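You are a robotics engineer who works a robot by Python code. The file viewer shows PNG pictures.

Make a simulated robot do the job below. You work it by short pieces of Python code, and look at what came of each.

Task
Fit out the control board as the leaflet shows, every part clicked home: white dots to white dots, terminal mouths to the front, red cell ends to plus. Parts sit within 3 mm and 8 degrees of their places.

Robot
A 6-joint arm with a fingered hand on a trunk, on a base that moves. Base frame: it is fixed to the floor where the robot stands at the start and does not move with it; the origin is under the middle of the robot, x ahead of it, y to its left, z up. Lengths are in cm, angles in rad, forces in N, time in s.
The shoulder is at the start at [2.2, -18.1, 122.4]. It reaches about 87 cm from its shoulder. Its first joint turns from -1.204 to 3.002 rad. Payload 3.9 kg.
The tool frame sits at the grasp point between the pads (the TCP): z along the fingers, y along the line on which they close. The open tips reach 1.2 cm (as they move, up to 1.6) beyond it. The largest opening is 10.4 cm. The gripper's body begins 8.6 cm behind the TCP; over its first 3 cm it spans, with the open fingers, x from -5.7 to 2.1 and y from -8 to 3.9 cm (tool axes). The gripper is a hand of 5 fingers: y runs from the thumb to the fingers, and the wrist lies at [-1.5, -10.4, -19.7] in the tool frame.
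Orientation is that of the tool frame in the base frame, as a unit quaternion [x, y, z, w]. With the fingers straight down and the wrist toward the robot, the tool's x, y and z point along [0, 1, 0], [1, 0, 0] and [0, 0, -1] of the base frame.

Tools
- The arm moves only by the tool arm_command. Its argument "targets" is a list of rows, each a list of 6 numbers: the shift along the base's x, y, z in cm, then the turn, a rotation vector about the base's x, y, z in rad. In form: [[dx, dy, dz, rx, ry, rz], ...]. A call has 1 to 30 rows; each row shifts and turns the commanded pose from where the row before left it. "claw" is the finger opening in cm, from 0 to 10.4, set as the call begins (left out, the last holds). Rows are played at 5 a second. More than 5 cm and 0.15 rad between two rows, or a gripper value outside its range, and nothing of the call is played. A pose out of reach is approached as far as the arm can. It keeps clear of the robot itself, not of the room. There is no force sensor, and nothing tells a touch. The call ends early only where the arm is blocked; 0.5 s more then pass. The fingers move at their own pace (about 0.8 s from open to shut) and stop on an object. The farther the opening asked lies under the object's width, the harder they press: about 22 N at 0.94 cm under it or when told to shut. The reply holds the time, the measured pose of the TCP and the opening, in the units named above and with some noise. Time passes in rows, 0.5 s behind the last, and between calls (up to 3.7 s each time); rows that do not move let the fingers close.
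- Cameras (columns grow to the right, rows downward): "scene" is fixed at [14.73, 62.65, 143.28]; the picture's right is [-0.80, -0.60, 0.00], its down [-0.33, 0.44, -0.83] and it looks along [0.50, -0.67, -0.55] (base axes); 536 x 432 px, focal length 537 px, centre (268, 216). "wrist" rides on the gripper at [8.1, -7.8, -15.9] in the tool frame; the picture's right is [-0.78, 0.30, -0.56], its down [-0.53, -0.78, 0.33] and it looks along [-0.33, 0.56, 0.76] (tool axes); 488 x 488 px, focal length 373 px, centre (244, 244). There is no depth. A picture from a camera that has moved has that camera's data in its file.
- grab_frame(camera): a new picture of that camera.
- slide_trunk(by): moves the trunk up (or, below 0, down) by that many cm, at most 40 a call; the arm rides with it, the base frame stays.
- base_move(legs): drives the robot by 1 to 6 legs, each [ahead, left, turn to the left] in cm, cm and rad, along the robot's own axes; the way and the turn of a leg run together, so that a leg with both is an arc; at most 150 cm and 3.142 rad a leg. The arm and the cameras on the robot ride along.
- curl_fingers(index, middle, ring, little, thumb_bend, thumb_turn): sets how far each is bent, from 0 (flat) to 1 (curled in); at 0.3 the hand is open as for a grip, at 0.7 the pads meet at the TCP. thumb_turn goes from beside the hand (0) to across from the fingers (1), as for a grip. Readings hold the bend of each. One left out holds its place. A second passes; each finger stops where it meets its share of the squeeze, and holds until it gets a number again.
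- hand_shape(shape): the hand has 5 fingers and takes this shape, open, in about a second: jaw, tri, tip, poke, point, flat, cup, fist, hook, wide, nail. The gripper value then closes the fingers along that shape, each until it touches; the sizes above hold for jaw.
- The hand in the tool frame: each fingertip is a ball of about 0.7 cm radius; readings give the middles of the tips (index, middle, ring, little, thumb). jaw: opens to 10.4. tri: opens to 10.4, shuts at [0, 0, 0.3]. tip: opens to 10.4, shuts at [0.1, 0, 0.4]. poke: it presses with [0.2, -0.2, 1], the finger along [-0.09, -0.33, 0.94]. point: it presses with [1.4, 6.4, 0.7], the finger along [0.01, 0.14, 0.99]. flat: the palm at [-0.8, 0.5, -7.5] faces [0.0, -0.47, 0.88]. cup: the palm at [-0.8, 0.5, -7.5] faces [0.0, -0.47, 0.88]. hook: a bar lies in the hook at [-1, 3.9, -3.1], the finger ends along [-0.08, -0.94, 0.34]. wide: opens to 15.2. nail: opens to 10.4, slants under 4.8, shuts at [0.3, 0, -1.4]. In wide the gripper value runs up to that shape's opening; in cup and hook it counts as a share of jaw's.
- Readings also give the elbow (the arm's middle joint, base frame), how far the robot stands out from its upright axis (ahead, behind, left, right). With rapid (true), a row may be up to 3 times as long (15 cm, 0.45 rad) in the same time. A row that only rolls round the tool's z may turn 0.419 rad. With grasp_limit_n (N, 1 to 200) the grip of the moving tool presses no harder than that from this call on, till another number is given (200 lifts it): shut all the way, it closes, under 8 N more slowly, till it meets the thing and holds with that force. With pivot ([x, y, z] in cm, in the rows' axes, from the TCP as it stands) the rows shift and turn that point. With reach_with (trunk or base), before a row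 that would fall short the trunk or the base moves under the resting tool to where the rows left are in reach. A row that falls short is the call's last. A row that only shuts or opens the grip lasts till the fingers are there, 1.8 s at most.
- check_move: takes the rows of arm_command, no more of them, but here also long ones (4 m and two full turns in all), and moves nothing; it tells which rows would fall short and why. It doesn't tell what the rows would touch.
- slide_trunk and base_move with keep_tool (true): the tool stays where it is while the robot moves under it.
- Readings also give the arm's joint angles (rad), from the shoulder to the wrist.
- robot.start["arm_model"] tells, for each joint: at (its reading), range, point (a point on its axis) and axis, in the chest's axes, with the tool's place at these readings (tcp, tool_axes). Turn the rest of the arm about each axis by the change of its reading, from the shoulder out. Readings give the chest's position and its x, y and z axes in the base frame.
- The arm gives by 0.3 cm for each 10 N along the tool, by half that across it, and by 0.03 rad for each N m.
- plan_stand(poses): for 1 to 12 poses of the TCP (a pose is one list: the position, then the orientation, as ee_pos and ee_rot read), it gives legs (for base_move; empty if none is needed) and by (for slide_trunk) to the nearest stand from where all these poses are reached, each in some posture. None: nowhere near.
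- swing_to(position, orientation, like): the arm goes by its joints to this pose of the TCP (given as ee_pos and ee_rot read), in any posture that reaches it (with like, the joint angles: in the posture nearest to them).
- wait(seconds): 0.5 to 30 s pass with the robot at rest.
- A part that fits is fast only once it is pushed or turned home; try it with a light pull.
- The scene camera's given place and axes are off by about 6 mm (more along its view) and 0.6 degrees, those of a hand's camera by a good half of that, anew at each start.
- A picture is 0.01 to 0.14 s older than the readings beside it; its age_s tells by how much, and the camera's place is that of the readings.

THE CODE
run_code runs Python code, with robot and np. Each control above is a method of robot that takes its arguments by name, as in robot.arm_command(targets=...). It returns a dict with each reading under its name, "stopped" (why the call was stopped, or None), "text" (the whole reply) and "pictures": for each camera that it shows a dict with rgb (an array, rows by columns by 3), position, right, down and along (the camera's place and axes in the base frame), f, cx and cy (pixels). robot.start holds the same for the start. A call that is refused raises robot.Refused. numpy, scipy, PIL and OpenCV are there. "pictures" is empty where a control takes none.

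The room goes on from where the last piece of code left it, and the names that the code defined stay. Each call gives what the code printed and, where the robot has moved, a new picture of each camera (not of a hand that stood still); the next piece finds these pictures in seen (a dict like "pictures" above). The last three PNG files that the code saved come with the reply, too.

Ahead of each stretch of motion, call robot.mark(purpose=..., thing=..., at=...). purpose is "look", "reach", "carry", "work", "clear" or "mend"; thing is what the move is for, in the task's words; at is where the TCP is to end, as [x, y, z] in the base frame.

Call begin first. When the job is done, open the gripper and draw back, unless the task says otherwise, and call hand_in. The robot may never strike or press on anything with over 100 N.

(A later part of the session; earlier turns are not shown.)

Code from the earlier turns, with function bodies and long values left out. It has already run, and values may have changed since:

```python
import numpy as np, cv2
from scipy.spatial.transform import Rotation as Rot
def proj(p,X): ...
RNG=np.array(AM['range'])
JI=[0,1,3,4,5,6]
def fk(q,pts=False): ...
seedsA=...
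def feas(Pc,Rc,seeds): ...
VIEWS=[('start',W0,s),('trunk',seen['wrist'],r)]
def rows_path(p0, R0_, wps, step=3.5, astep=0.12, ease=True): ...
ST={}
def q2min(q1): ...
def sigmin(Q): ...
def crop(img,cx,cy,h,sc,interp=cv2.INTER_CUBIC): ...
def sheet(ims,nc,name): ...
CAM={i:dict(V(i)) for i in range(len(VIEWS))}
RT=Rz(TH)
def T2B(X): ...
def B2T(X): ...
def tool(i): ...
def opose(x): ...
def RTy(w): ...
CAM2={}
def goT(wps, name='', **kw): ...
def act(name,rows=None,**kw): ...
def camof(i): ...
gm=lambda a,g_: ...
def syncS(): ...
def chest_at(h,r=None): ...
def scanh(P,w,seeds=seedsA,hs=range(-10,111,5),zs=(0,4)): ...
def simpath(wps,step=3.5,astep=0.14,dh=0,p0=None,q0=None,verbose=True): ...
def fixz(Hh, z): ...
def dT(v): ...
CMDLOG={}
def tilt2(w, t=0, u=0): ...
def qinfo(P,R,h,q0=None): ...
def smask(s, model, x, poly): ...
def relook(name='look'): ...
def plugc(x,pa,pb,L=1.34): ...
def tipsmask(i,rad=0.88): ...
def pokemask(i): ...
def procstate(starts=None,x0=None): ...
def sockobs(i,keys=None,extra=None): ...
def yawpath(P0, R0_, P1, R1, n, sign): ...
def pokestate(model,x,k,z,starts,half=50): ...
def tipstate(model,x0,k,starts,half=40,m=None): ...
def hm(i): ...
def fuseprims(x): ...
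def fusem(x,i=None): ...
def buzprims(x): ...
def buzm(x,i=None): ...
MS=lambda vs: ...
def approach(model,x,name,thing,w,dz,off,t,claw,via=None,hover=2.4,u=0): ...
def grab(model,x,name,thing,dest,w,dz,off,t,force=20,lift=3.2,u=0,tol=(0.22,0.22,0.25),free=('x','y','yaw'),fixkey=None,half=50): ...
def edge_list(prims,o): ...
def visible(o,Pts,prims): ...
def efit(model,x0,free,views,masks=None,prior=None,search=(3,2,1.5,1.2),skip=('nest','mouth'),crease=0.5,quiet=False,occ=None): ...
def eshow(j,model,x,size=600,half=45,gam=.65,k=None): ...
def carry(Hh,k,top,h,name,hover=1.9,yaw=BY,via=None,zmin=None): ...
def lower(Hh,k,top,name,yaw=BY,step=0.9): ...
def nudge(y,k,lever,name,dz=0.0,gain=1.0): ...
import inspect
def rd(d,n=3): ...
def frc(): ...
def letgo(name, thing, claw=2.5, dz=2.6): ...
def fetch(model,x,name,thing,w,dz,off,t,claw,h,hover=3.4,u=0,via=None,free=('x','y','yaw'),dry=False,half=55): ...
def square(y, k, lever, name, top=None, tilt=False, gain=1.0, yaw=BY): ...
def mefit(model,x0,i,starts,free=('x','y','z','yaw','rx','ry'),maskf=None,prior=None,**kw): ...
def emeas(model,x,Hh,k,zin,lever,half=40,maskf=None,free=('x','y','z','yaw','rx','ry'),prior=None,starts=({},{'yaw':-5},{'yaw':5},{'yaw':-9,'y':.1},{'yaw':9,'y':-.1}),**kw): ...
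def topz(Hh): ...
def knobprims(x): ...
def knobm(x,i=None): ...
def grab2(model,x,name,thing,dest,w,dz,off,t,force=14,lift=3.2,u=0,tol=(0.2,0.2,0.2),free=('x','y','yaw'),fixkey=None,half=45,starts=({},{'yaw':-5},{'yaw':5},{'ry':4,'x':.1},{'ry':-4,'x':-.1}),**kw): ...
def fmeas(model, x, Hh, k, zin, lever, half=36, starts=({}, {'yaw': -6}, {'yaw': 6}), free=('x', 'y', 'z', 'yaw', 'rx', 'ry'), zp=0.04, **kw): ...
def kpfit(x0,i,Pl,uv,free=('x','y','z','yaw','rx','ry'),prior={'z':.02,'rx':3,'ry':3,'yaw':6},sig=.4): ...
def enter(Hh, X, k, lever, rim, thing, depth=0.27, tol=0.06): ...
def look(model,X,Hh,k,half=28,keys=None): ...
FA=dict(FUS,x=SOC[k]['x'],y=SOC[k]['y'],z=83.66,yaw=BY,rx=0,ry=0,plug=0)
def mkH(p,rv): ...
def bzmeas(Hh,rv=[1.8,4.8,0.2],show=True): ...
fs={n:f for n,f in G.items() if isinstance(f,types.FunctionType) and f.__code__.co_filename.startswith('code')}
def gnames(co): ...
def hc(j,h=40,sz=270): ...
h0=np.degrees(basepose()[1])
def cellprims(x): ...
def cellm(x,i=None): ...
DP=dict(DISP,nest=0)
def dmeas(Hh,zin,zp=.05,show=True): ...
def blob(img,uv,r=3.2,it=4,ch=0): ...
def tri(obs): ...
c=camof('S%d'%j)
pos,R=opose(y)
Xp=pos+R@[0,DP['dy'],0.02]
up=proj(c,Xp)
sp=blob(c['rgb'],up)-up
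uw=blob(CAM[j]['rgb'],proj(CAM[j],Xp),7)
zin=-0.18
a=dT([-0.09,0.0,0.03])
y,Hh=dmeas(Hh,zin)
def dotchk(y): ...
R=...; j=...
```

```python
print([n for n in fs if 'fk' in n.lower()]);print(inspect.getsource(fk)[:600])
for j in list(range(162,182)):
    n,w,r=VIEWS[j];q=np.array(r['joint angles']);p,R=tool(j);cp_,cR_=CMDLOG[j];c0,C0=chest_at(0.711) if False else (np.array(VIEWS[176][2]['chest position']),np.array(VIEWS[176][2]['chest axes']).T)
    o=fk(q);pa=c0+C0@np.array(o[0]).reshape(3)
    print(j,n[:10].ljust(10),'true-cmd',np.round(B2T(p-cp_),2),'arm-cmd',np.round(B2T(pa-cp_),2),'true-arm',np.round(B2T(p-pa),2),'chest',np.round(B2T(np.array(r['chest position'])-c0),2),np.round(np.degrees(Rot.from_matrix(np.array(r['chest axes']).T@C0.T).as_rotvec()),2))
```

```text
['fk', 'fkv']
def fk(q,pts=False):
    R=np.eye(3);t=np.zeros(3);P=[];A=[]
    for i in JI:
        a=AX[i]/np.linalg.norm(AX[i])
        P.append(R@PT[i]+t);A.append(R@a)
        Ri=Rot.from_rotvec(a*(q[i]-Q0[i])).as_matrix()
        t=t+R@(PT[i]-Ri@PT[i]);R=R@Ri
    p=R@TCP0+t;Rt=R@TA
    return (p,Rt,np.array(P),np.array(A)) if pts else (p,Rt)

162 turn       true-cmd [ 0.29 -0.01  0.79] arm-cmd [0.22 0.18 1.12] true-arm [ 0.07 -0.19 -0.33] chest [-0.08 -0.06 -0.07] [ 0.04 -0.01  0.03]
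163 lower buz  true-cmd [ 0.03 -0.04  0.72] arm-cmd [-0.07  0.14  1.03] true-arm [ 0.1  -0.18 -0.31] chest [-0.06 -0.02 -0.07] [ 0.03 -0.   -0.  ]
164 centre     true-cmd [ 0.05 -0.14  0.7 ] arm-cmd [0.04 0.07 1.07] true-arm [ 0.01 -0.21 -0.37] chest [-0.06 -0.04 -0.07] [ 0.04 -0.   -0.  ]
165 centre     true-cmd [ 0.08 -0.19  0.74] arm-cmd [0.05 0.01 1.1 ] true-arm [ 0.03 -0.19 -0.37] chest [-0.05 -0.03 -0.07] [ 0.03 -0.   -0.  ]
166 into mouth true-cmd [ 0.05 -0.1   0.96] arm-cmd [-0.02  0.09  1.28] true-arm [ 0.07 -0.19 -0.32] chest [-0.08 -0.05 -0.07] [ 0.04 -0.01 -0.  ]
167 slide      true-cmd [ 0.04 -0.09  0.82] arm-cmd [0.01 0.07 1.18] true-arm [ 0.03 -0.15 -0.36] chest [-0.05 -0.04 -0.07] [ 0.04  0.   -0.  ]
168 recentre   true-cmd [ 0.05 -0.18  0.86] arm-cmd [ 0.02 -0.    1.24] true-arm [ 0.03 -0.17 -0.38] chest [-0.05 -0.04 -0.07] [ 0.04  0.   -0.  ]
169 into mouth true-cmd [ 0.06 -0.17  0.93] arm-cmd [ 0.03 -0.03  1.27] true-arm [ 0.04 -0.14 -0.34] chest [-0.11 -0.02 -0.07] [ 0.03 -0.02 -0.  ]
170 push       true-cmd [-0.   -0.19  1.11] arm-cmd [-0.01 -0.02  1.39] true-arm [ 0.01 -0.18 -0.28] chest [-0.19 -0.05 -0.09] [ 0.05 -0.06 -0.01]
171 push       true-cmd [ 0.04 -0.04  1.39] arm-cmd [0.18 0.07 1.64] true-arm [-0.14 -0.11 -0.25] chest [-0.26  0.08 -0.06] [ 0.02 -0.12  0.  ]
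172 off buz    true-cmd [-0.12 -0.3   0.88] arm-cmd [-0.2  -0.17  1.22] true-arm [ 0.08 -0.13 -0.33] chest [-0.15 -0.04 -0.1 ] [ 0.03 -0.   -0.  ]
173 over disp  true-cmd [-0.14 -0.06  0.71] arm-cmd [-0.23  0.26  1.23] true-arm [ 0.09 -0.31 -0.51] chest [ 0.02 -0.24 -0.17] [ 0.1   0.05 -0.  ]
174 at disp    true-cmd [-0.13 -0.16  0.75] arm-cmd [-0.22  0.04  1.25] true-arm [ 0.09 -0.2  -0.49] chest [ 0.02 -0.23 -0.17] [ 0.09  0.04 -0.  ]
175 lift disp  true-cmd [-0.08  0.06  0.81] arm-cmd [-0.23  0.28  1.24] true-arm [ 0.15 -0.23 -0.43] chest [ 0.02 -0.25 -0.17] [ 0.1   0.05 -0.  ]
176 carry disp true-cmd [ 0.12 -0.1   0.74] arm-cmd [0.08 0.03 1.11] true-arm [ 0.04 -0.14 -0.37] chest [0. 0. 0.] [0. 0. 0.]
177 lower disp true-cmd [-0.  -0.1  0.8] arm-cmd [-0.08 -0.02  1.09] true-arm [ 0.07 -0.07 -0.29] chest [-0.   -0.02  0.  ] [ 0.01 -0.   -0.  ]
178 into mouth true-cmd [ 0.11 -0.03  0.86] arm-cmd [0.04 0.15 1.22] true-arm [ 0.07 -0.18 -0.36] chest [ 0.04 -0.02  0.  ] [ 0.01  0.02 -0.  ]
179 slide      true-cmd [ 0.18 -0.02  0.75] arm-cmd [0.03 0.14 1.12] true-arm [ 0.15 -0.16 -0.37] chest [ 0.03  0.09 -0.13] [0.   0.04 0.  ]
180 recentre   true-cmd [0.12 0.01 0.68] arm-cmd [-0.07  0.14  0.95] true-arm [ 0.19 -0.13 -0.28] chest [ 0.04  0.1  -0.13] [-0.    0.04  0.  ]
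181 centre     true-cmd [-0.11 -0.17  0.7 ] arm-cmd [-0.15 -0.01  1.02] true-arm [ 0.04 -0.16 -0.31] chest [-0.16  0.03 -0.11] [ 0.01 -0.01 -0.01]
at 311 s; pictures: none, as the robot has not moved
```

```python
zin=-0.15;Hh=fixz(Hh,zin)
a=dT([0.23,0.2,0.03]);a[5]=-0.012
act('centre',[a,[0.]*6]);print('F',frc())
y,Hh=dmeas(Hh,zin);dotchk(y)
```

```text
loc [39, 16, 0, 0] med 0.07 out 1 [-0.006  0.059  0.012] [-0.8 -0.2  1.5]
centre #182 t 311.3 T-tcp [66.05   7.362 83.684] err [-0.012 -0.177  0.746] rot [ 0.5  -1.32 -0.72] w 1.97 idx [-0.09  1.7   0.38] th [-0.02 -1.58  0.15] stop None
F -0.8071183026488793
  in hand [ 0.108  0.275 -0.198] [-0.539  0.209  1.653]
  part at 66.349 7.440 83.842  tip off 0.099 -0.016  rx -0.1 ry -1.1 yaw 0.9
  dot moved by [-0.004  0.019 -0.027]
at 311 s; pictures: scene, wrist, a.png
```

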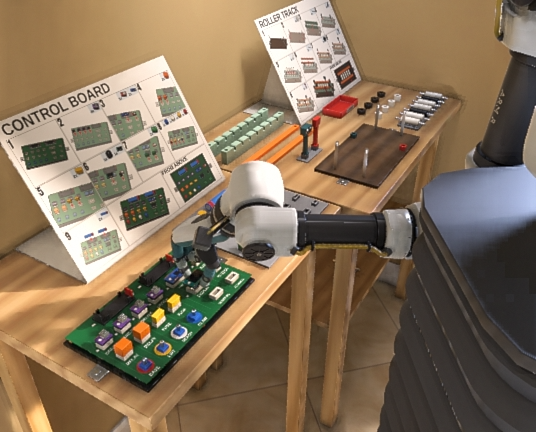

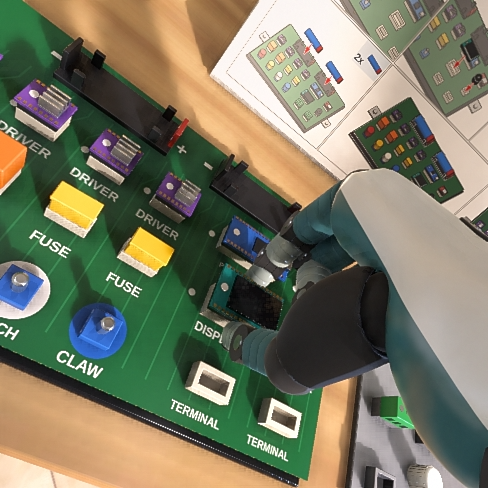

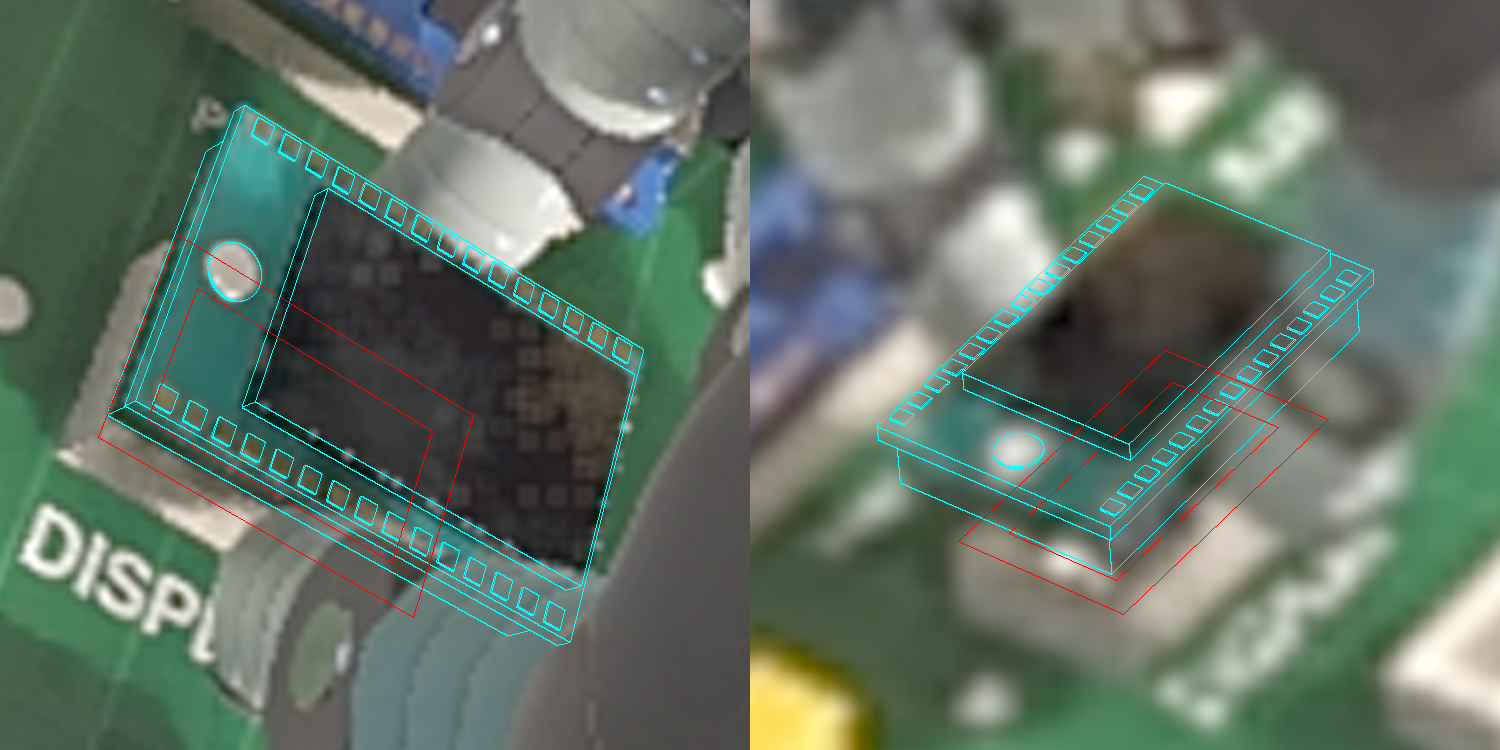

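```python
ST['ez']=0.73
a=dT([-0.06,-0.02,-0.06]);a[5]=-0.01
act('into mouth',[a,[0,0,-0.14,0,0,0],[0,0,-0.14,0,0,0],[0,0,-0.12,0,0,0],[0.]*6]);print('top',topz(Hh),'F',frc())
y,H2=dmeas(Hh,zin);dotchk(y)
```

```text
loc [40, 16, 0, 0] med 0.09 out 1 [ 0.068 -0.063  0.03 ] [ 0.1 -0.8  1.9]
into mouth #183 t 312.4 T-tcp [66.073  7.432 83.379] err [ 0.071 -0.087  0.901] rot [ 0.5  -1.43 -1.26] w 1.97 idx [-0.09  1.7   0.38] th [-0.12 -1.51  0.29] stop None
top 83.53723203472059 F 5.694231930772883
  in hand [ 0.066  0.327 -0.194] [-1.355  0.009  2.067]
  part at 66.421 7.467 83.538  tip off 0.178 -0.009  rx -0.9 ry -1.4 yaw 0.8
  dot moved by [-0.037  0.045  0.061]
at 312 s; pictures: scene, wrist, a.png
```

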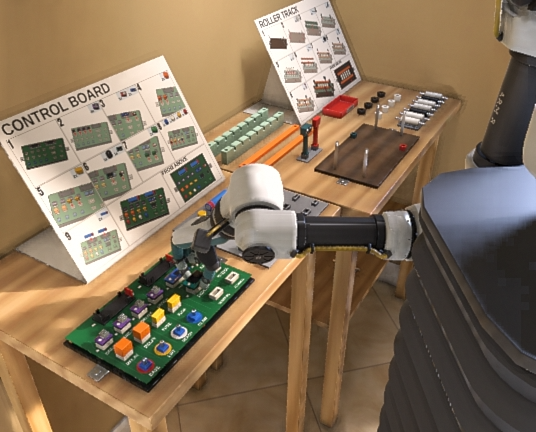

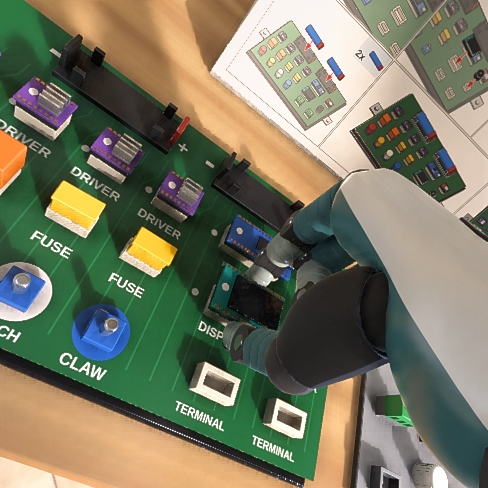

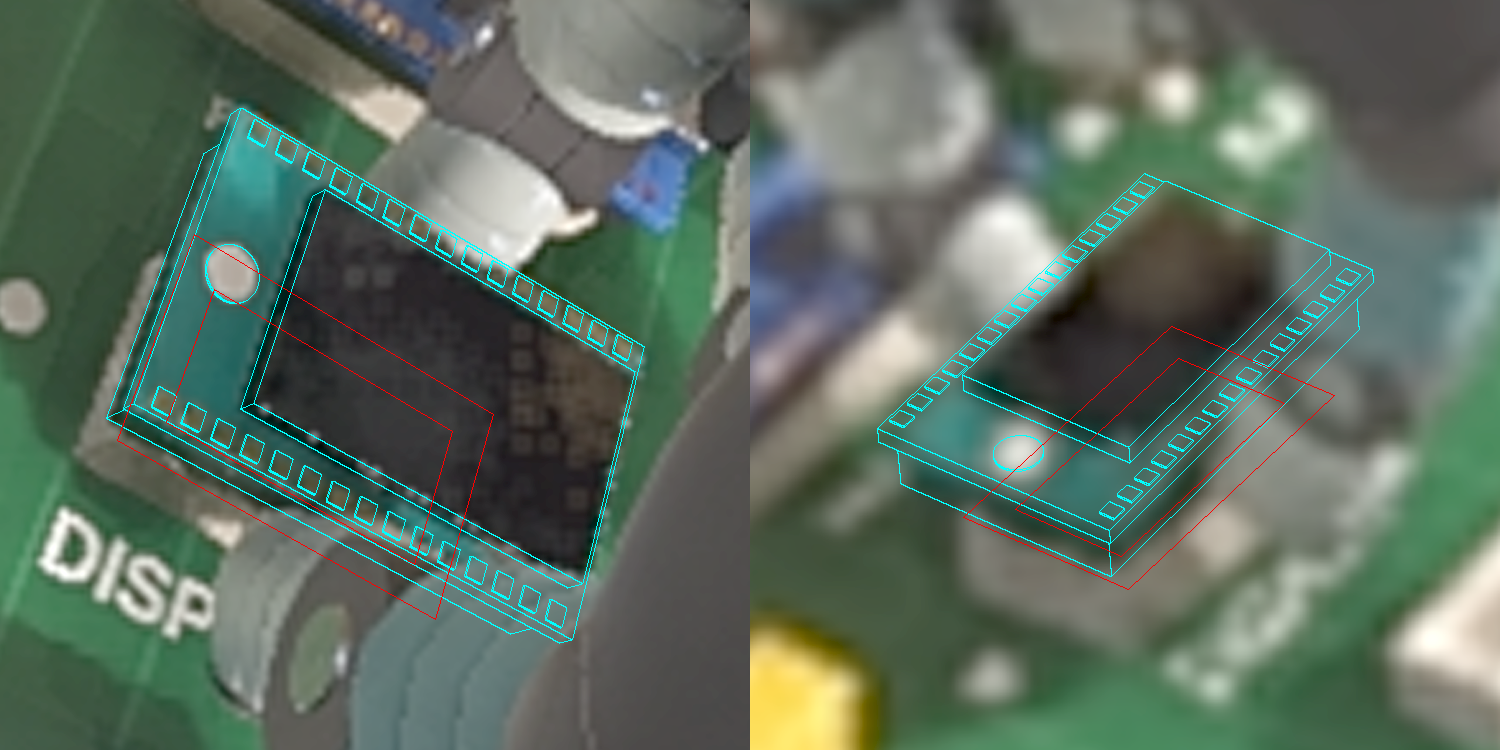

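```python
Hh=H2
act('push',[dT([0.04,0.02,-0.08]),[0,0,-0.2,0,0,0],[0,0,-0.17,0,0,0],[0.]*6],claw=0.0,grasp_limit_n=28);print('top',topz(Hh),'F',frc())
y,H2=dmeas(Hh,-0.25);dotchk(y)
```

```text
loc [40, 13, 0, 0] med 0.06 out 0 [ 0.057 -0.046  0.038] [-1.4 -1.2 -0.8]
push #184 t 313.7 T-tcp [66.125  7.482 83.112] err [ 0.083 -0.057  1.083] rot [ 0.67 -1.63 -1.21] w 1.44 idx [0.21 0.87 0.18] th [-0.14 -0.62  0.06] stop None
top 83.27196240218457 F 11.778103400199921
  in hand [-0.049  0.289 -0.14 ] [-8.235 22.496 -7.274]
  part at 66.347 7.484 83.368  tip off -0.422 -0.101  rx -9.1 ry 20.3 yaw -10.2
  dot moved by [-0.035 -0.084 -0.182]
at 314 s; pictures: scene, wrist, a.png
```

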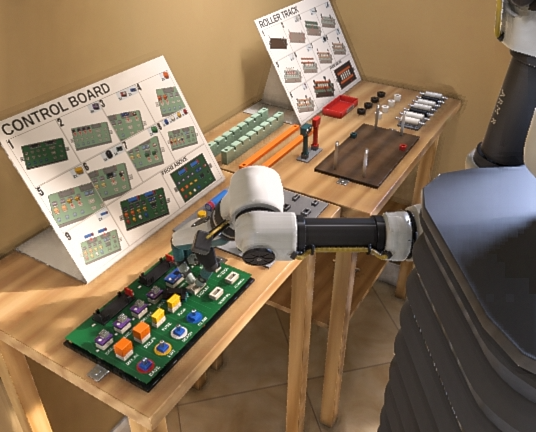

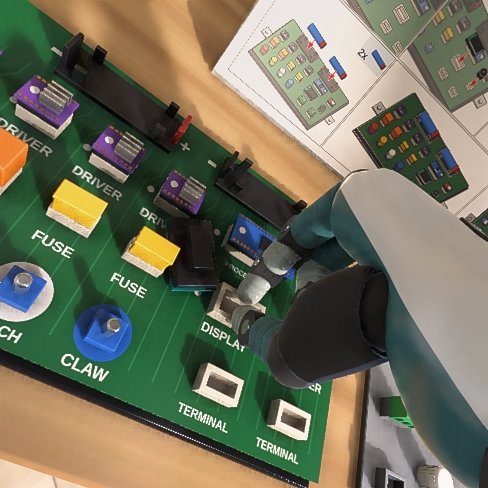

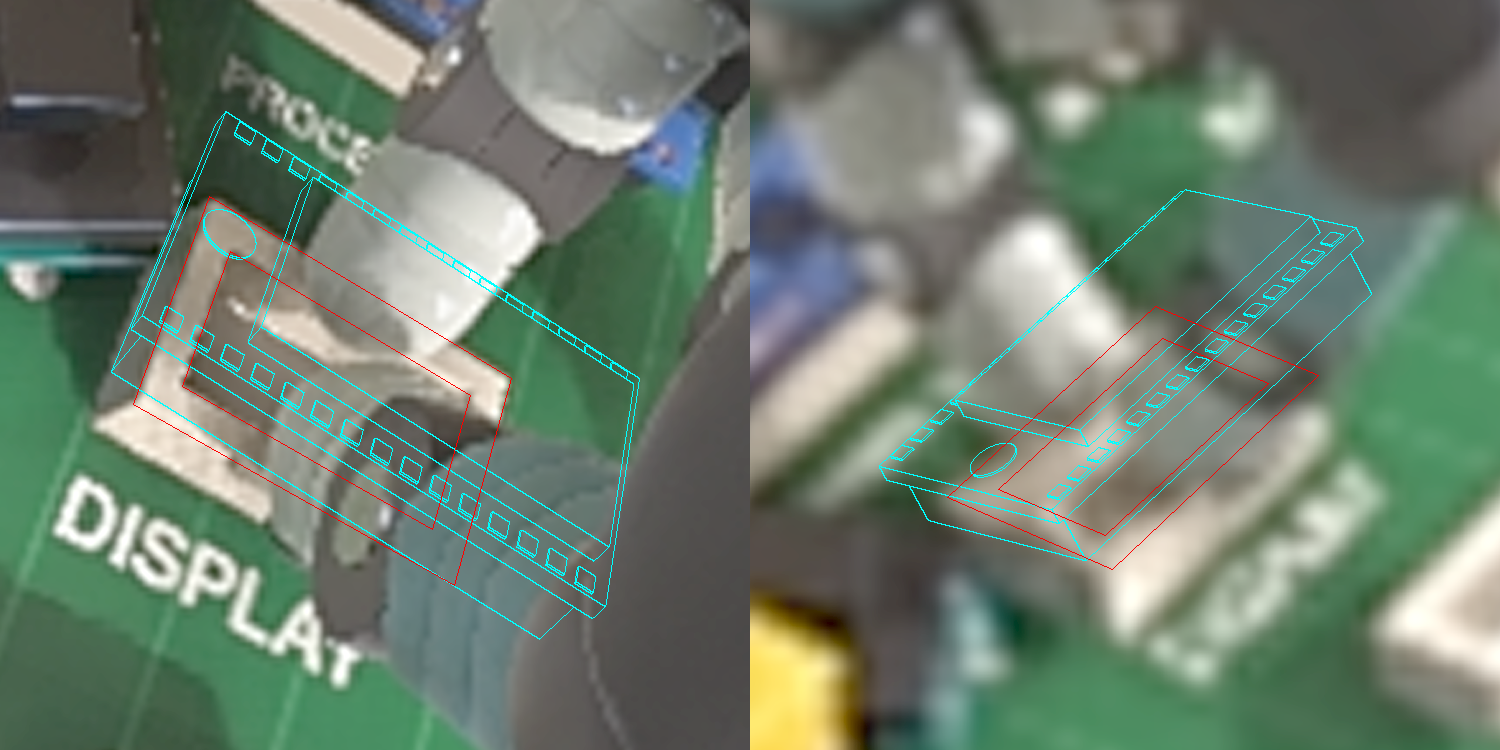

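```python
act('look')
i=ST['i'];sheet([gm(crop(CAM[i]['rgb'],200,265,70,5.4),.5),gm(crop(CAM2['S%d'%i]['rgb'],186,288,28,13.5),.5)],2,'a.png')
```

```text
loc [40, 13, 0, 0] med 0.06 out 1 [ 0.057 -0.05   0.037] [-1.3 -1.2 -0.8]
look #185 t 314.1 T-tcp [66.125  7.48  83.112] err [ 0.083 -0.059  1.084] rot [ 0.72 -1.63 -1.19] w 1.44 idx [0.21 0.87 0.18] th [-0.14 -0.62  0.06] stop None
at 314 s; pictures: scene, wrist, a.png
```

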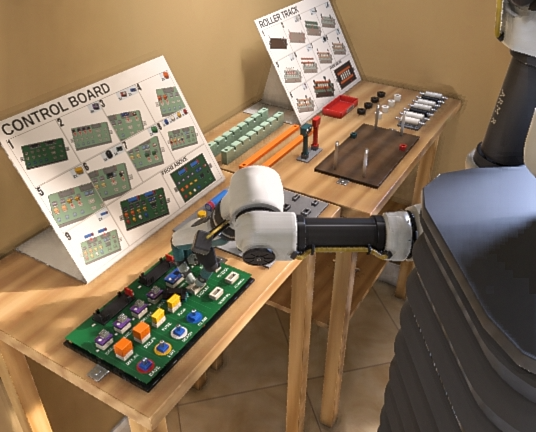

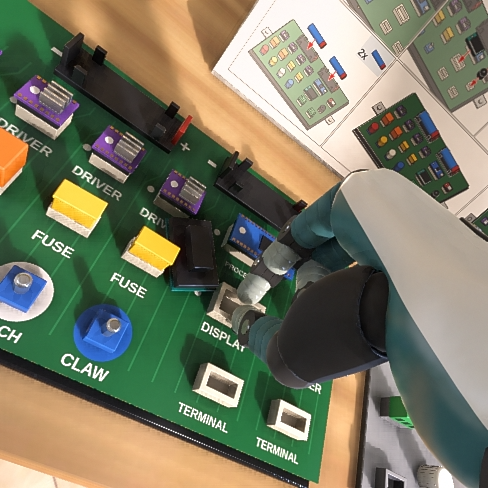

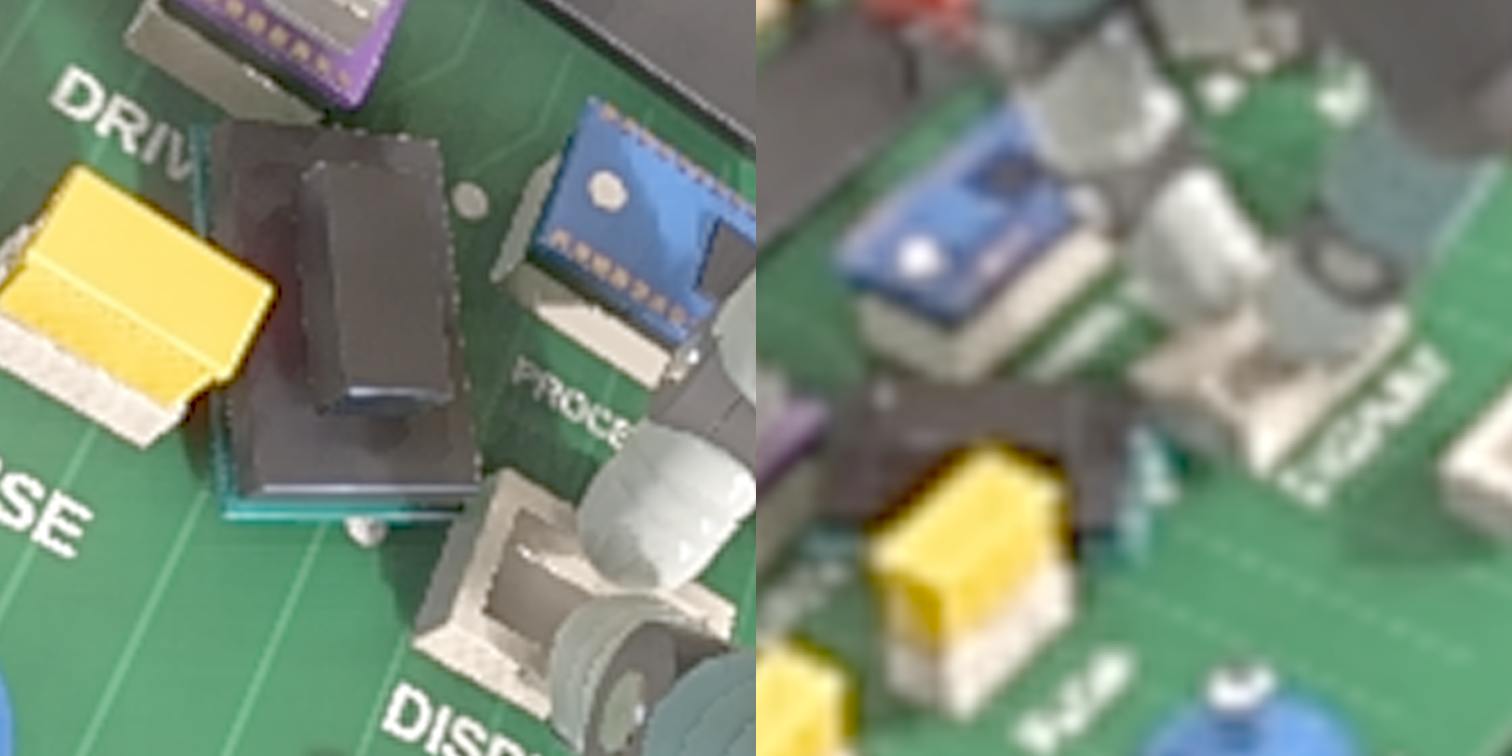

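```python
def dispprims(x):
    a,b,i_=x['a'],x['b'],x['i']
    P=[('box',(-a,-b,-x['tp']),(a,b,0),'pcb'),('box',(-a+i_,-b+i_,-x['hb']),(a-i_,b-i_,-x['tp']),'body'),('box',(-x['pa'],-x['pb'],-x['hb']-x['pl']),(x['pa'],x['pb'],-x['hb']),'plug')]
    if x.get('scr',1):P+=[('box',(-x['ha'],x['hy']-x['hl'],0),(x['ha'],x['hy']+x['hl'],x['hh']),'chip'),('cyl',(0,x['dy']),x['dr'],0,0.02,2,'dot',1)]
    return P
def dispm(x,i=None):return (*opose(x),dispprims(x))
DU=dict(DP,pa=.55,pb=1.15,pl=.66,hb=.72,x=67.7,y=11.0,z=81.74,rx=180,ry=0,yaw=-60,scr=0)
i=ST['i'];s=700/140
# hand-picked corners in the crop (scale 5.4 about pixel 200,265)
cuv=lambda u,v:np.array([200-70+u/5.4,265-70+v/5.4])
Pl=[];uv=[]
pos,R=opose(DU)
def near(Pw):   # model corner closest to a world direction
    return Pw
pts={'plug':([(345,392),(452,391),(435,166),(330,167)],(.55,1.15,-1.38)),'body':([(250,487),(480,486),(440,140),(237,122)],(1.15,1.87,-.72))}
for nm,(us,(a_,b_,z_)) in pts.items():
    C4=np.array([[sx*a_,sy*b_,z_] for sx in(1,-1) for sy in(1,-1)]);pu=proj(CAM[i],C4@R.T+pos)
    for u in us:
        t_=cuv(*u);m=np.array([cuv(*q) for q in us]).mean(0);n_=np.argmin(np.linalg.norm((pu-pu.mean(0))-(t_-m),axis=1));Pl.append(C4[n_]);uv.append(t_)
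DU=kpfit(DU,i,np.array(Pl),np.array(uv),prior={'z':.03,'rx':2,'ry':2,'yaw':30},sig=.6);print(rd({q:DU[q] for q in('x','y','z','yaw','rx','ry')}))
occ=[(fusem,dict(FA))]
DU2=efit(dispm,DU,['x','y','yaw','rx','ry','pa','pb','pl','hb','i','a','b'],[184,185],skip=(),occ=occ,prior={'rx':2,'ry':2,'pl':.05,'hb':.05,'a':.03,'b':.03,'i':.03},crease=.8)
sheet([eshow(i,dispm,DU2,750,52,.45),eshow('S%d'%i,dispm,DU2,750,22,.5)],2,'a.png')
```

```text
  kp res [-0.22 -0.27 -0.31  0.95 -1.3   1.4  -0.9  -1.02  1.85 -0.48  0.23  0.72  0.9   0.16 -0.24 -1.44]
{'x': 67.896, 'y': 11.037, 'z': 81.735, 'yaw': -62.19, 'rx': 180.68, 'ry': -2.209}
  E: x=67.813(0.01) y=11.096(0.01) yaw=-60.503(0.21) rx=180.850(0.39) ry=0.039(0.65) pa=0.666(0.01) pb=1.210(0.02) pl=0.730(0.03) hb=0.866(0.02) i=0.139(0.00) a=1.271(0.01) b=1.967(0.01) cost 0.34 n 712
at 314 s; pictures: a.png
```

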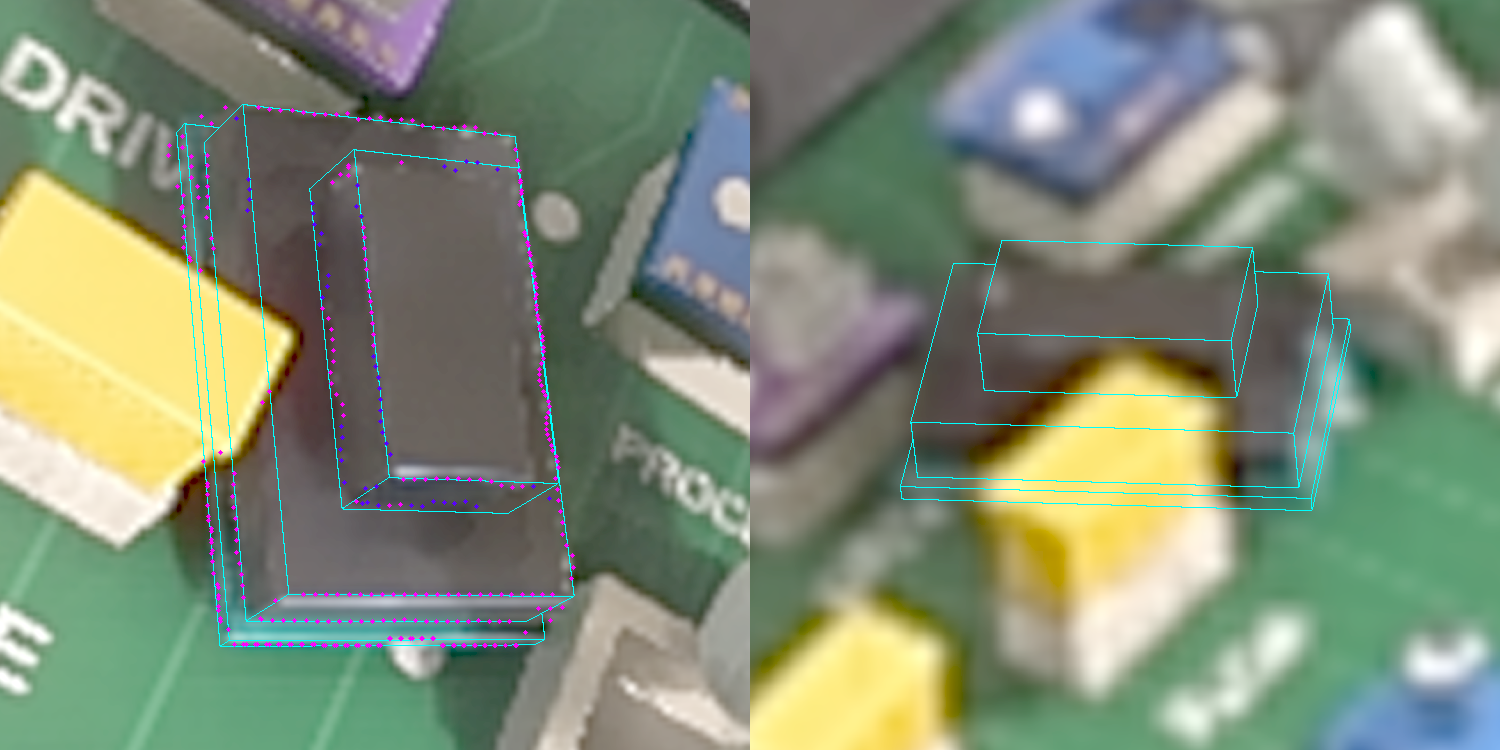

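```python
DU=dict(DU,z=81.74,rx=180,ry=0,yaw=-61,x=67.85,y=11.07)
DU=efit(dispm,DU,['x','y','yaw'],[184,185],skip=(),occ=occ,crease=.8,search=(2,1.5,1.2))
Pg=[DU['x']+.15,DU['y'],83.35]
for w_ in(-76,-65,104,115):print(w_,qinfo(Pg,tilt2(w_,-3),h0),'\n    ',scanh(Pg,tilt2(w_,-3),zs=(0,3)))
for w_ in(0,-45,-90,45,90):
  for u_,z_ in((-40,82.2),(0,82.3),(55,82.8)):
    print(w_,u_,qinfo([74.5,-18.5,z_],tilt2(w_,-3,u_),h0),'|',scanh([74.5,-18.5,z_],tilt2(w_,-3,u_),zs=(0,3),hs=range(0,71,10)))
sheet([eshow(185,dispm,DU,750,52,.45)],1,'a.png')
```

```text
E: x=67.834(0.00) y=11.083(0.00) yaw=-61.354(0.14) cost 0.54 n 745
-76 ([0.42, -0.08, 1.01, -0.71, -1.72, 1.97], 'lim 0.29 (j5)', 'body 0.08', 'sig 0.34') 
     40(s33,m6) 45(s36,m14) 50(s38,m10) 55(s40,m4)
-65 ([0.35, -0.09, 1.12, -0.76, -1.62, 1.8], 'lim 0.31 (j1)', 'body 0.07', 'sig 0.38') 
     40(s37,m5) 45(s39,m13) 50(s42,m18) 55(s43,m14) 60(s42,m8) 65(s37,m3) 80(s18,m7) 85(s10,m5)
104 ([0.29, 0.44, 1.33, 1.1, -1.46, -1.32], 'lim 0.55 (j5)', 'body 0.60', 'sig 0.32') 
     15(s11,m9) 20(s19,m17) 25(s24,m26) 30(s27,m36) 35(s30,m42) 40(s31,m49) 45(s32,m59) 50(s31,m71) 55(s27,m80) 60(s21,m80) 65(s11,m53)
115 ([0.38, 0.42, 1.21, 1.08, -1.59, -1.52], 'lim 0.41 (j5)', 'body 0.58', 'sig 0.28') 
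     20(s7,m17) 25(s16,m25) 30(s21,m28) 35(s25,m30) 40(s27,m35) 45(s29,m44) 50(s29,m56) 55(s27,m70) 60(s23,m87) 65(s16,m68) 70(s8,m28)
0 -40 ([-0.07, 0.48, 1.27, -0.52, -1.01, 0.68], 'lim 0.88 (j1)', 'body 0.47', 'sig 0.36') | 10(s19,m14) 20(s25,m29) 30(s31,m38) 40(s35,m45) 50(s33,m61) 60(s22,m39)
0 0 ([-0.36, 0.84, 1.45, 0.28, -0.58, 0.92], 'lim 0.79 (j0)', 'body 0.80', 'sig 0.25') | 0(s25,m17) 10(s33,m34) 20(s35,m50) 30(s32,m58) 40(s23,m73) 50(s3,m11)
0 55 None | 
-45 -40 ([0.46, 0.39, 0.6, -0.57, -1.41, 1.08], 'lim 0.57 (j3)', 'body 0.55', 'sig 0.18') | 40(s16,m49) 50(s22,m38) 60(s22,m32) 70(s17,m41)
-45 0 ([-0.1, 0.62, 1.38, -0.09, -1.18, 1.52], 'lim 0.82 (j5)', 'body 0.60', 'sig 0.37') | 0(s16,m4) 10(s26,m19) 20(s33,m36) 30(s38,m48) 40(s35,m58) 50(s22,m62)
-45 55 None | 0(s12,m23) 10(s11,m32)
-90 -40 None | 
-90 0 ([0.28, 0.49, 0.99, -0.16, -1.59, 1.98], 'lim 0.41 (j5)', 'body 0.64', 'sig 0.27') | 20(s10,m29) 30(s21,m42) 40(s26,m31) 50(s25,m27) 60(s15,m44)
-90 55 None | 10(s20,m2) 20(s24,m6) 30(s28,m3) 60(s32,m13) 70(s29,m22)
45 -40 ([-0.41, 0.74, 1.34, -0.45, -0.25, 0.52], 'lim 0.74 (j0)', 'body 0.70', 'sig 0.09') | 0(s27,m16) 10(s28,m31) 20(s26,m40) 30(s22,m50) 40(s9,m68) 50(s9,m27)
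45 0 ([-0.24, 1.02, 1.25, 1.67, -0.61, -0.84], 'lim 0.91 (j0)', 'body 1.00', 'sig 0.18') | 10(s9,m48) 20(s20,m68) 30(s22,m84) 40(s18,m83)
45 55 None | 
90 -40 ([-0.32, 1.05, 1.14, 2.4, -0.63, -2.5], 'lim 0.46 (j4)', 'body 1.02', 'sig 0.22') | 10(s13,m56) 20(s20,m74) 30(s21,m75) 40(s17,m35)
90 0 None | 
90 55 None |
at 314 s; pictures: a.png
```

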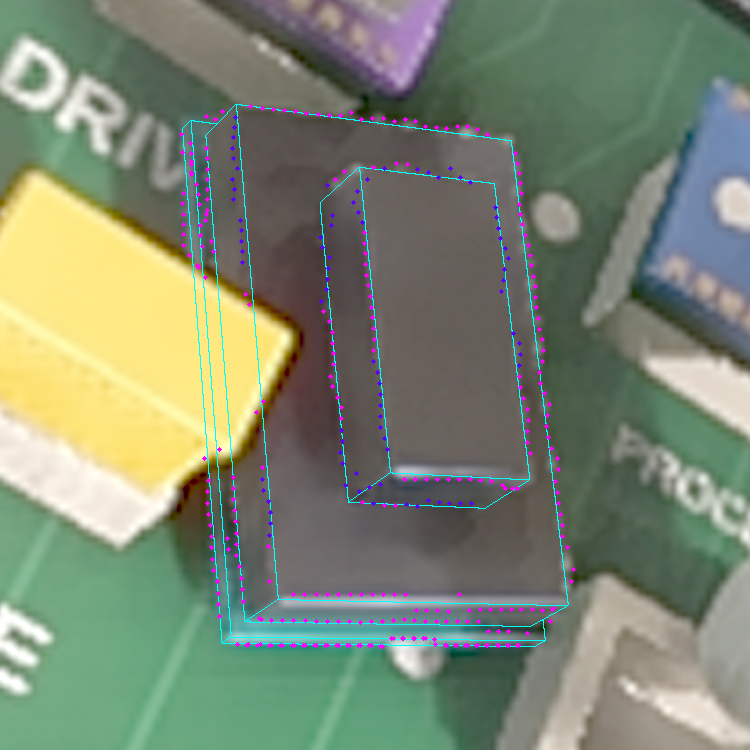

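```python
def okq(P,R,h):
    c,C=chest_at(np.radians(h));ok,Q=feas(np.array([C.T@(T2B(np.array(P)+[0,0,z])-c) for z in(0,2.5)]),np.tile(C.T@R,(2,1,1)),seedsA+[np.array(ST['r']['joint angles'])])
    if not ok.all():return None
    mg=np.minimum(Q-RNG[:,0],RNG[:,1]-Q)[:,JI].min();bm=(Q[:,1]-q2min(Q[:,0])).min();sg=sigmin(Q).min()
    return (sg,min(mg,bm)) if mg>.04 and bm>.04 and sg>.1 else None
def umap(P,h,ws,us):
    for w_ in ws:
        print('  h',h,'P',P[:2],'w',w_,' '.join('%d(s%d,m%d)'%(u_,o[0]*100,o[1]*100) for u_ in us for o in [okq(P,tilt2(w_,-3,u_),h)] if o))
for h in(40.7,50,60):umap([68.4,10.9,83.3],h,(-90,-76),(10,20,30,40,50))
for P in([74.5,-17,82.4],[64.3,10.5,83.3]):umap(P,40.7,(-90,-60,-30,0,30),(20,30,40,50,58))
umap([74.5,-20.5,83],40.7,(-60,-30,0,30,60),(-40,-50,-58,-66))
```

```text
h 40.7 P [68.4, 10.9] w -90 10(s32,m6)
  h 40.7 P [68.4, 10.9] w -76 10(s37,m5)
  h 50 P [68.4, 10.9] w -90 10(s37,m10) 20(s40,m14) 30(s40,m7)
  h 50 P [68.4, 10.9] w -76 10(s42,m16) 20(s43,m9)
  h 60 P [68.4, 10.9] w -90 20(s42,m8) 30(s43,m16) 40(s42,m9)
  h 60 P [68.4, 10.9] w -76 10(s43,m11) 20(s44,m17) 30(s44,m13) 40(s42,m10) 50(s40,m7)
  h 40.7 P [74.5, -17] w -90 20(s36,m47) 30(s37,m42) 40(s36,m31) 50(s33,m7)
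  h 40.7 P [74.5, -17] w -60 20(s37,m56) 30(s36,m57) 40(s28,m42)
  h 40.7 P [74.5, -17] w -30 20(s26,m70) 30(s16,m64)
  h 40.7 P [74.5, -17] w 0 20(s11,m65) 40(s14,m41) 50(s13,m24)
  h 40.7 P [74.5, -17] w 30 20(s17,m92)
  h 40.7 P [64.3, 10.5] w -90 
  h 40.7 P [64.3, 10.5] w -60 
  h 40.7 P [64.3, 10.5] w -30 50(s12,m4)
  h 40.7 P [64.3, 10.5] w 0 20(s40,m12) 30(s37,m20) 40(s30,m26) 50(s20,m31) 58(s12,m36)
  h 40.7 P [64.3, 10.5] w 30 20(s36,m37) 30(s29,m46) 40(s24,m53) 50(s22,m58) 58(s23,m59)
  h 40.7 P [74.5, -20.5] w -60 
  h 40.7 P [74.5, -20.5] w -30 -40(s28,m56) -50(s22,m55) -58(s14,m43)
  h 40.7 P [74.5, -20.5] w 0 -40(s36,m51) -50(s33,m45) -58(s31,m41) -66(s28,m40)
  h 40.7 P [74.5, -20.5] w 30 -40(s21,m67) -50(s20,m60) -58(s21,m55) -66(s22,m51)
  h 40.7 P [74.5, -20.5] w 60 -58(s13,m58) -66(s16,m62)
at 314 s; pictures: none, as the robot has not moved
```

```python
ST['dp0']=-T2B([0.0,-0.12,0.73]);grasp_w=-76
Lv=np.array([np.cos(np.radians(DU['yaw']+90)),np.sin(np.radians(DU['yaw']+90)),0]);Gc=np.array([DU['x'],DU['y'],83.02])+0.35*Lv
def ballpose(Gc,w,t=-4,u=0,off=(0.07,0.16,0.34)):
    R=tilt2(w,t,u);return B2T(T2B(Gc)-R@np.array(off)),R
GP=ballpose(Gc,grasp_w);p0=B2T(ST['p'])
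wps=[(p0+[0,0,1.2],tilt2(0,-2)),(p0+[0.5,0.8,2.9],tilt2(-12,-2))]+[(GP[0]+[0,0,2.6],GP[1])];Q=simpath(wps+[GP]);print(GP[0])
robot.mark(purpose='mend',thing='display',at=T2B(GP[0]).tolist())
goT(wps,'over fallen',raw=True,claw=1.55,grasp_limit_n=7,astep=.14,extra=1)
i=ST['i'];DU3=efit(dispm,DU,['x','y','z','yaw'],[185,i],masks={i:tipsmask(i)},skip=(),occ=occ,crease=.8,search=(4,3,2,1.5,1.2))
sheet([eshow(i,dispm,DU3,750,58,.45),eshow(185,dispm,DU3,750,52,.45)],2,'a.png')
```

```text
rows 12 sig 0.33 lim 0.25 body 0.00 maxstep 0.13 end [ 0.438 -0.09   0.979 -0.734 -1.717  1.984]
[68.028 11.412 83.348]
Traceback (most recent call last):
  File "code282", line 8, in <module>
    goT(wps,'over fallen',raw=True,claw=1.55,grasp_limit_n=7,astep=.14,extra=1)
    ~~~^^^^^^^^^^^^^^^^^^^^^^^^^^^^^^^^^^^^^^^^^^^^^^^^^^^^^^^^^^^^^^^^^^^^^^^^
  File "code46", line 48, in goT
    return go([(T2B(p)+dp,dR@(RTy(w) if np.isscalar(w) else w)) for p,w in wps],name,**kw)
  File "code32", line 7, in go
    if c.get('would fall short'): raise RuntimeError(c['text'])
                                  ^^^^^^^^^^^^^^^^^^^^^^^^^^^^^
RuntimeError: would fall short: row 4, 5, 6, 7, 8, 9, 10, 11 (row 4: the arm would meet the robot's body; short by 0.4 cm and 0.122 rad; another posture of the arm reaches the last pose; with reach_with the robot looks for a place from which the rows are in reach)
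fingertips at the last pose, as now bent (base frame): [[67.0, 17.7, 85.8], [65.5, 18.8, 91.7], [63.8, 18.5, 92.5], [62.6, 18.2, 92.9], [66.1, 19.1, 85.9]]
at 314 s; pictures: scene, wrist
```

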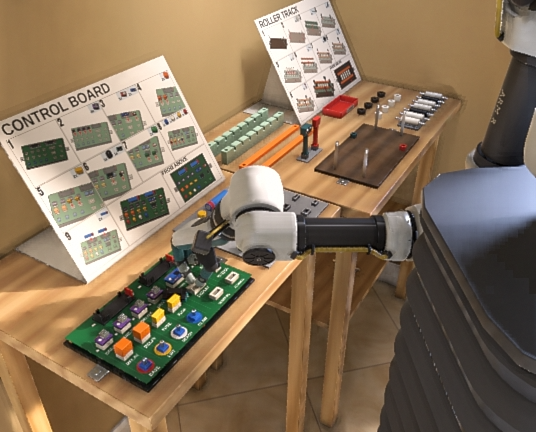

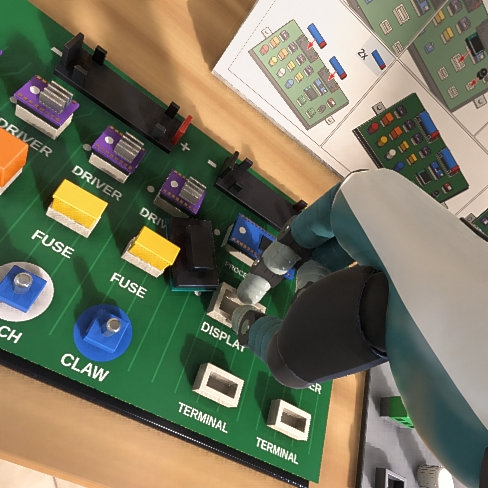

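```python
def chk(wps,raw=False,step=3.5,astep=.14):
    dp=ST['dp0'] if raw else ST['cp']-ST['p'];dR=np.eye(3) if raw else ST['cR']@ST['R'].T
    rows=rows_path(ST['cp'],ST['cR'],[(T2B(p)+dp,dR@(RTy(w) if np.isscalar(w) else w)) for p,w in wps],step,astep)
    return len(rows),robot.check_move(targets=[[float(a) for a in r_] for r_ in rows])['text'].split('\n')[0][:160]
for via in([68.5,6.5,86.2],[69.5,6,86.2],[70.5,7,86.2]):
    wps=[(p0+[0.1,0,1.3],tilt2(0,-2)),(np.array(via),tilt2(-22,-2)),(np.array([via[0]+.5,8.2,86.2]),tilt2(-54,-3)),(GP[0]+[0,0,2.6],GP[1])];simpath(wps+[GP]);print(chk(wps+[GP],True))
```

```text
rows 12 sig 0.33 lim 0.25 body 0.07 maxstep 0.14 end [ 0.438 -0.09   0.979 -0.734 -1.717  1.984]
(12, 'every row is in reach')
rows 12 sig 0.33 lim 0.25 body 0.07 maxstep 0.14 end [ 0.438 -0.09   0.979 -0.734 -1.717  1.984]
(12, 'every row is in reach')
rows 12 sig 0.33 lim 0.25 body 0.07 maxstep 0.13 end [ 0.438 -0.09   0.979 -0.734 -1.717  1.984]
(12, 'every row is in reach')
at 314 s; pictures: scene, wrist
```

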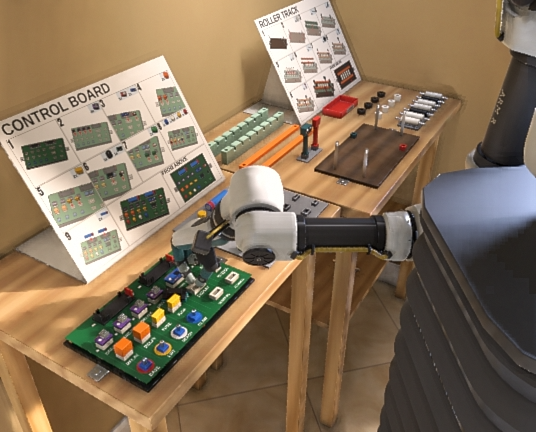

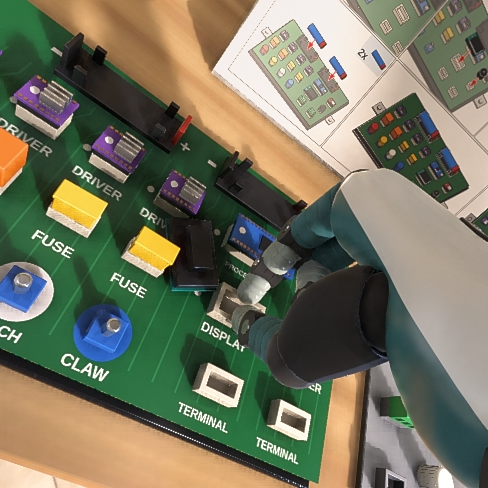

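```python
wps=[(p0+[0.1,0,1.3],tilt2(0,-2)),(np.array([68.5,6.8,86.1]),tilt2(-22,-2)),(np.array([68.9,8.6,86.1]),tilt2(-54,-3)),(GP[0]+[0,0,2.5],GP[1])]
robot.mark(purpose='mend',thing='display',at=T2B(GP[0]).tolist())
goT(wps,'over fallen',raw=True,claw=1.55,grasp_limit_n=7,astep=.14,extra=1)
i=ST['i'];DU3=efit(dispm,DU,['x','y','z','yaw'],[185,i],masks={i:tipsmask(i)},skip=(),occ=occ,crease=.8,search=(4,3,2,1.5,1.2))
sheet([eshow(i,dispm,DU3,750,58,.45),eshow(185,dispm,DU3,750,52,.45)],2,'a.png')
```

```text
loc [7, 6, 0, 0] med 0.19 out 0 [ 0.136 -0.015  0.02 ] [ 0.   0.6 -0.3]
over fallen #186 t 317.0 T-tcp [68.321 11.513 85.775] err [ 0.292 -0.019  0.657] rot [ -2.75  -3.74 -75.67] w 1.65 idx [0.   1.5  0.34] th [ 0.03 -1.49  0.28] stop None
  E: x=67.845(0.00) y=11.078(0.00) z=81.752(0.01) yaw=-60.854(0.17) cost 0.52 n 577
at 317 s; pictures: scene, wrist, a.png
```

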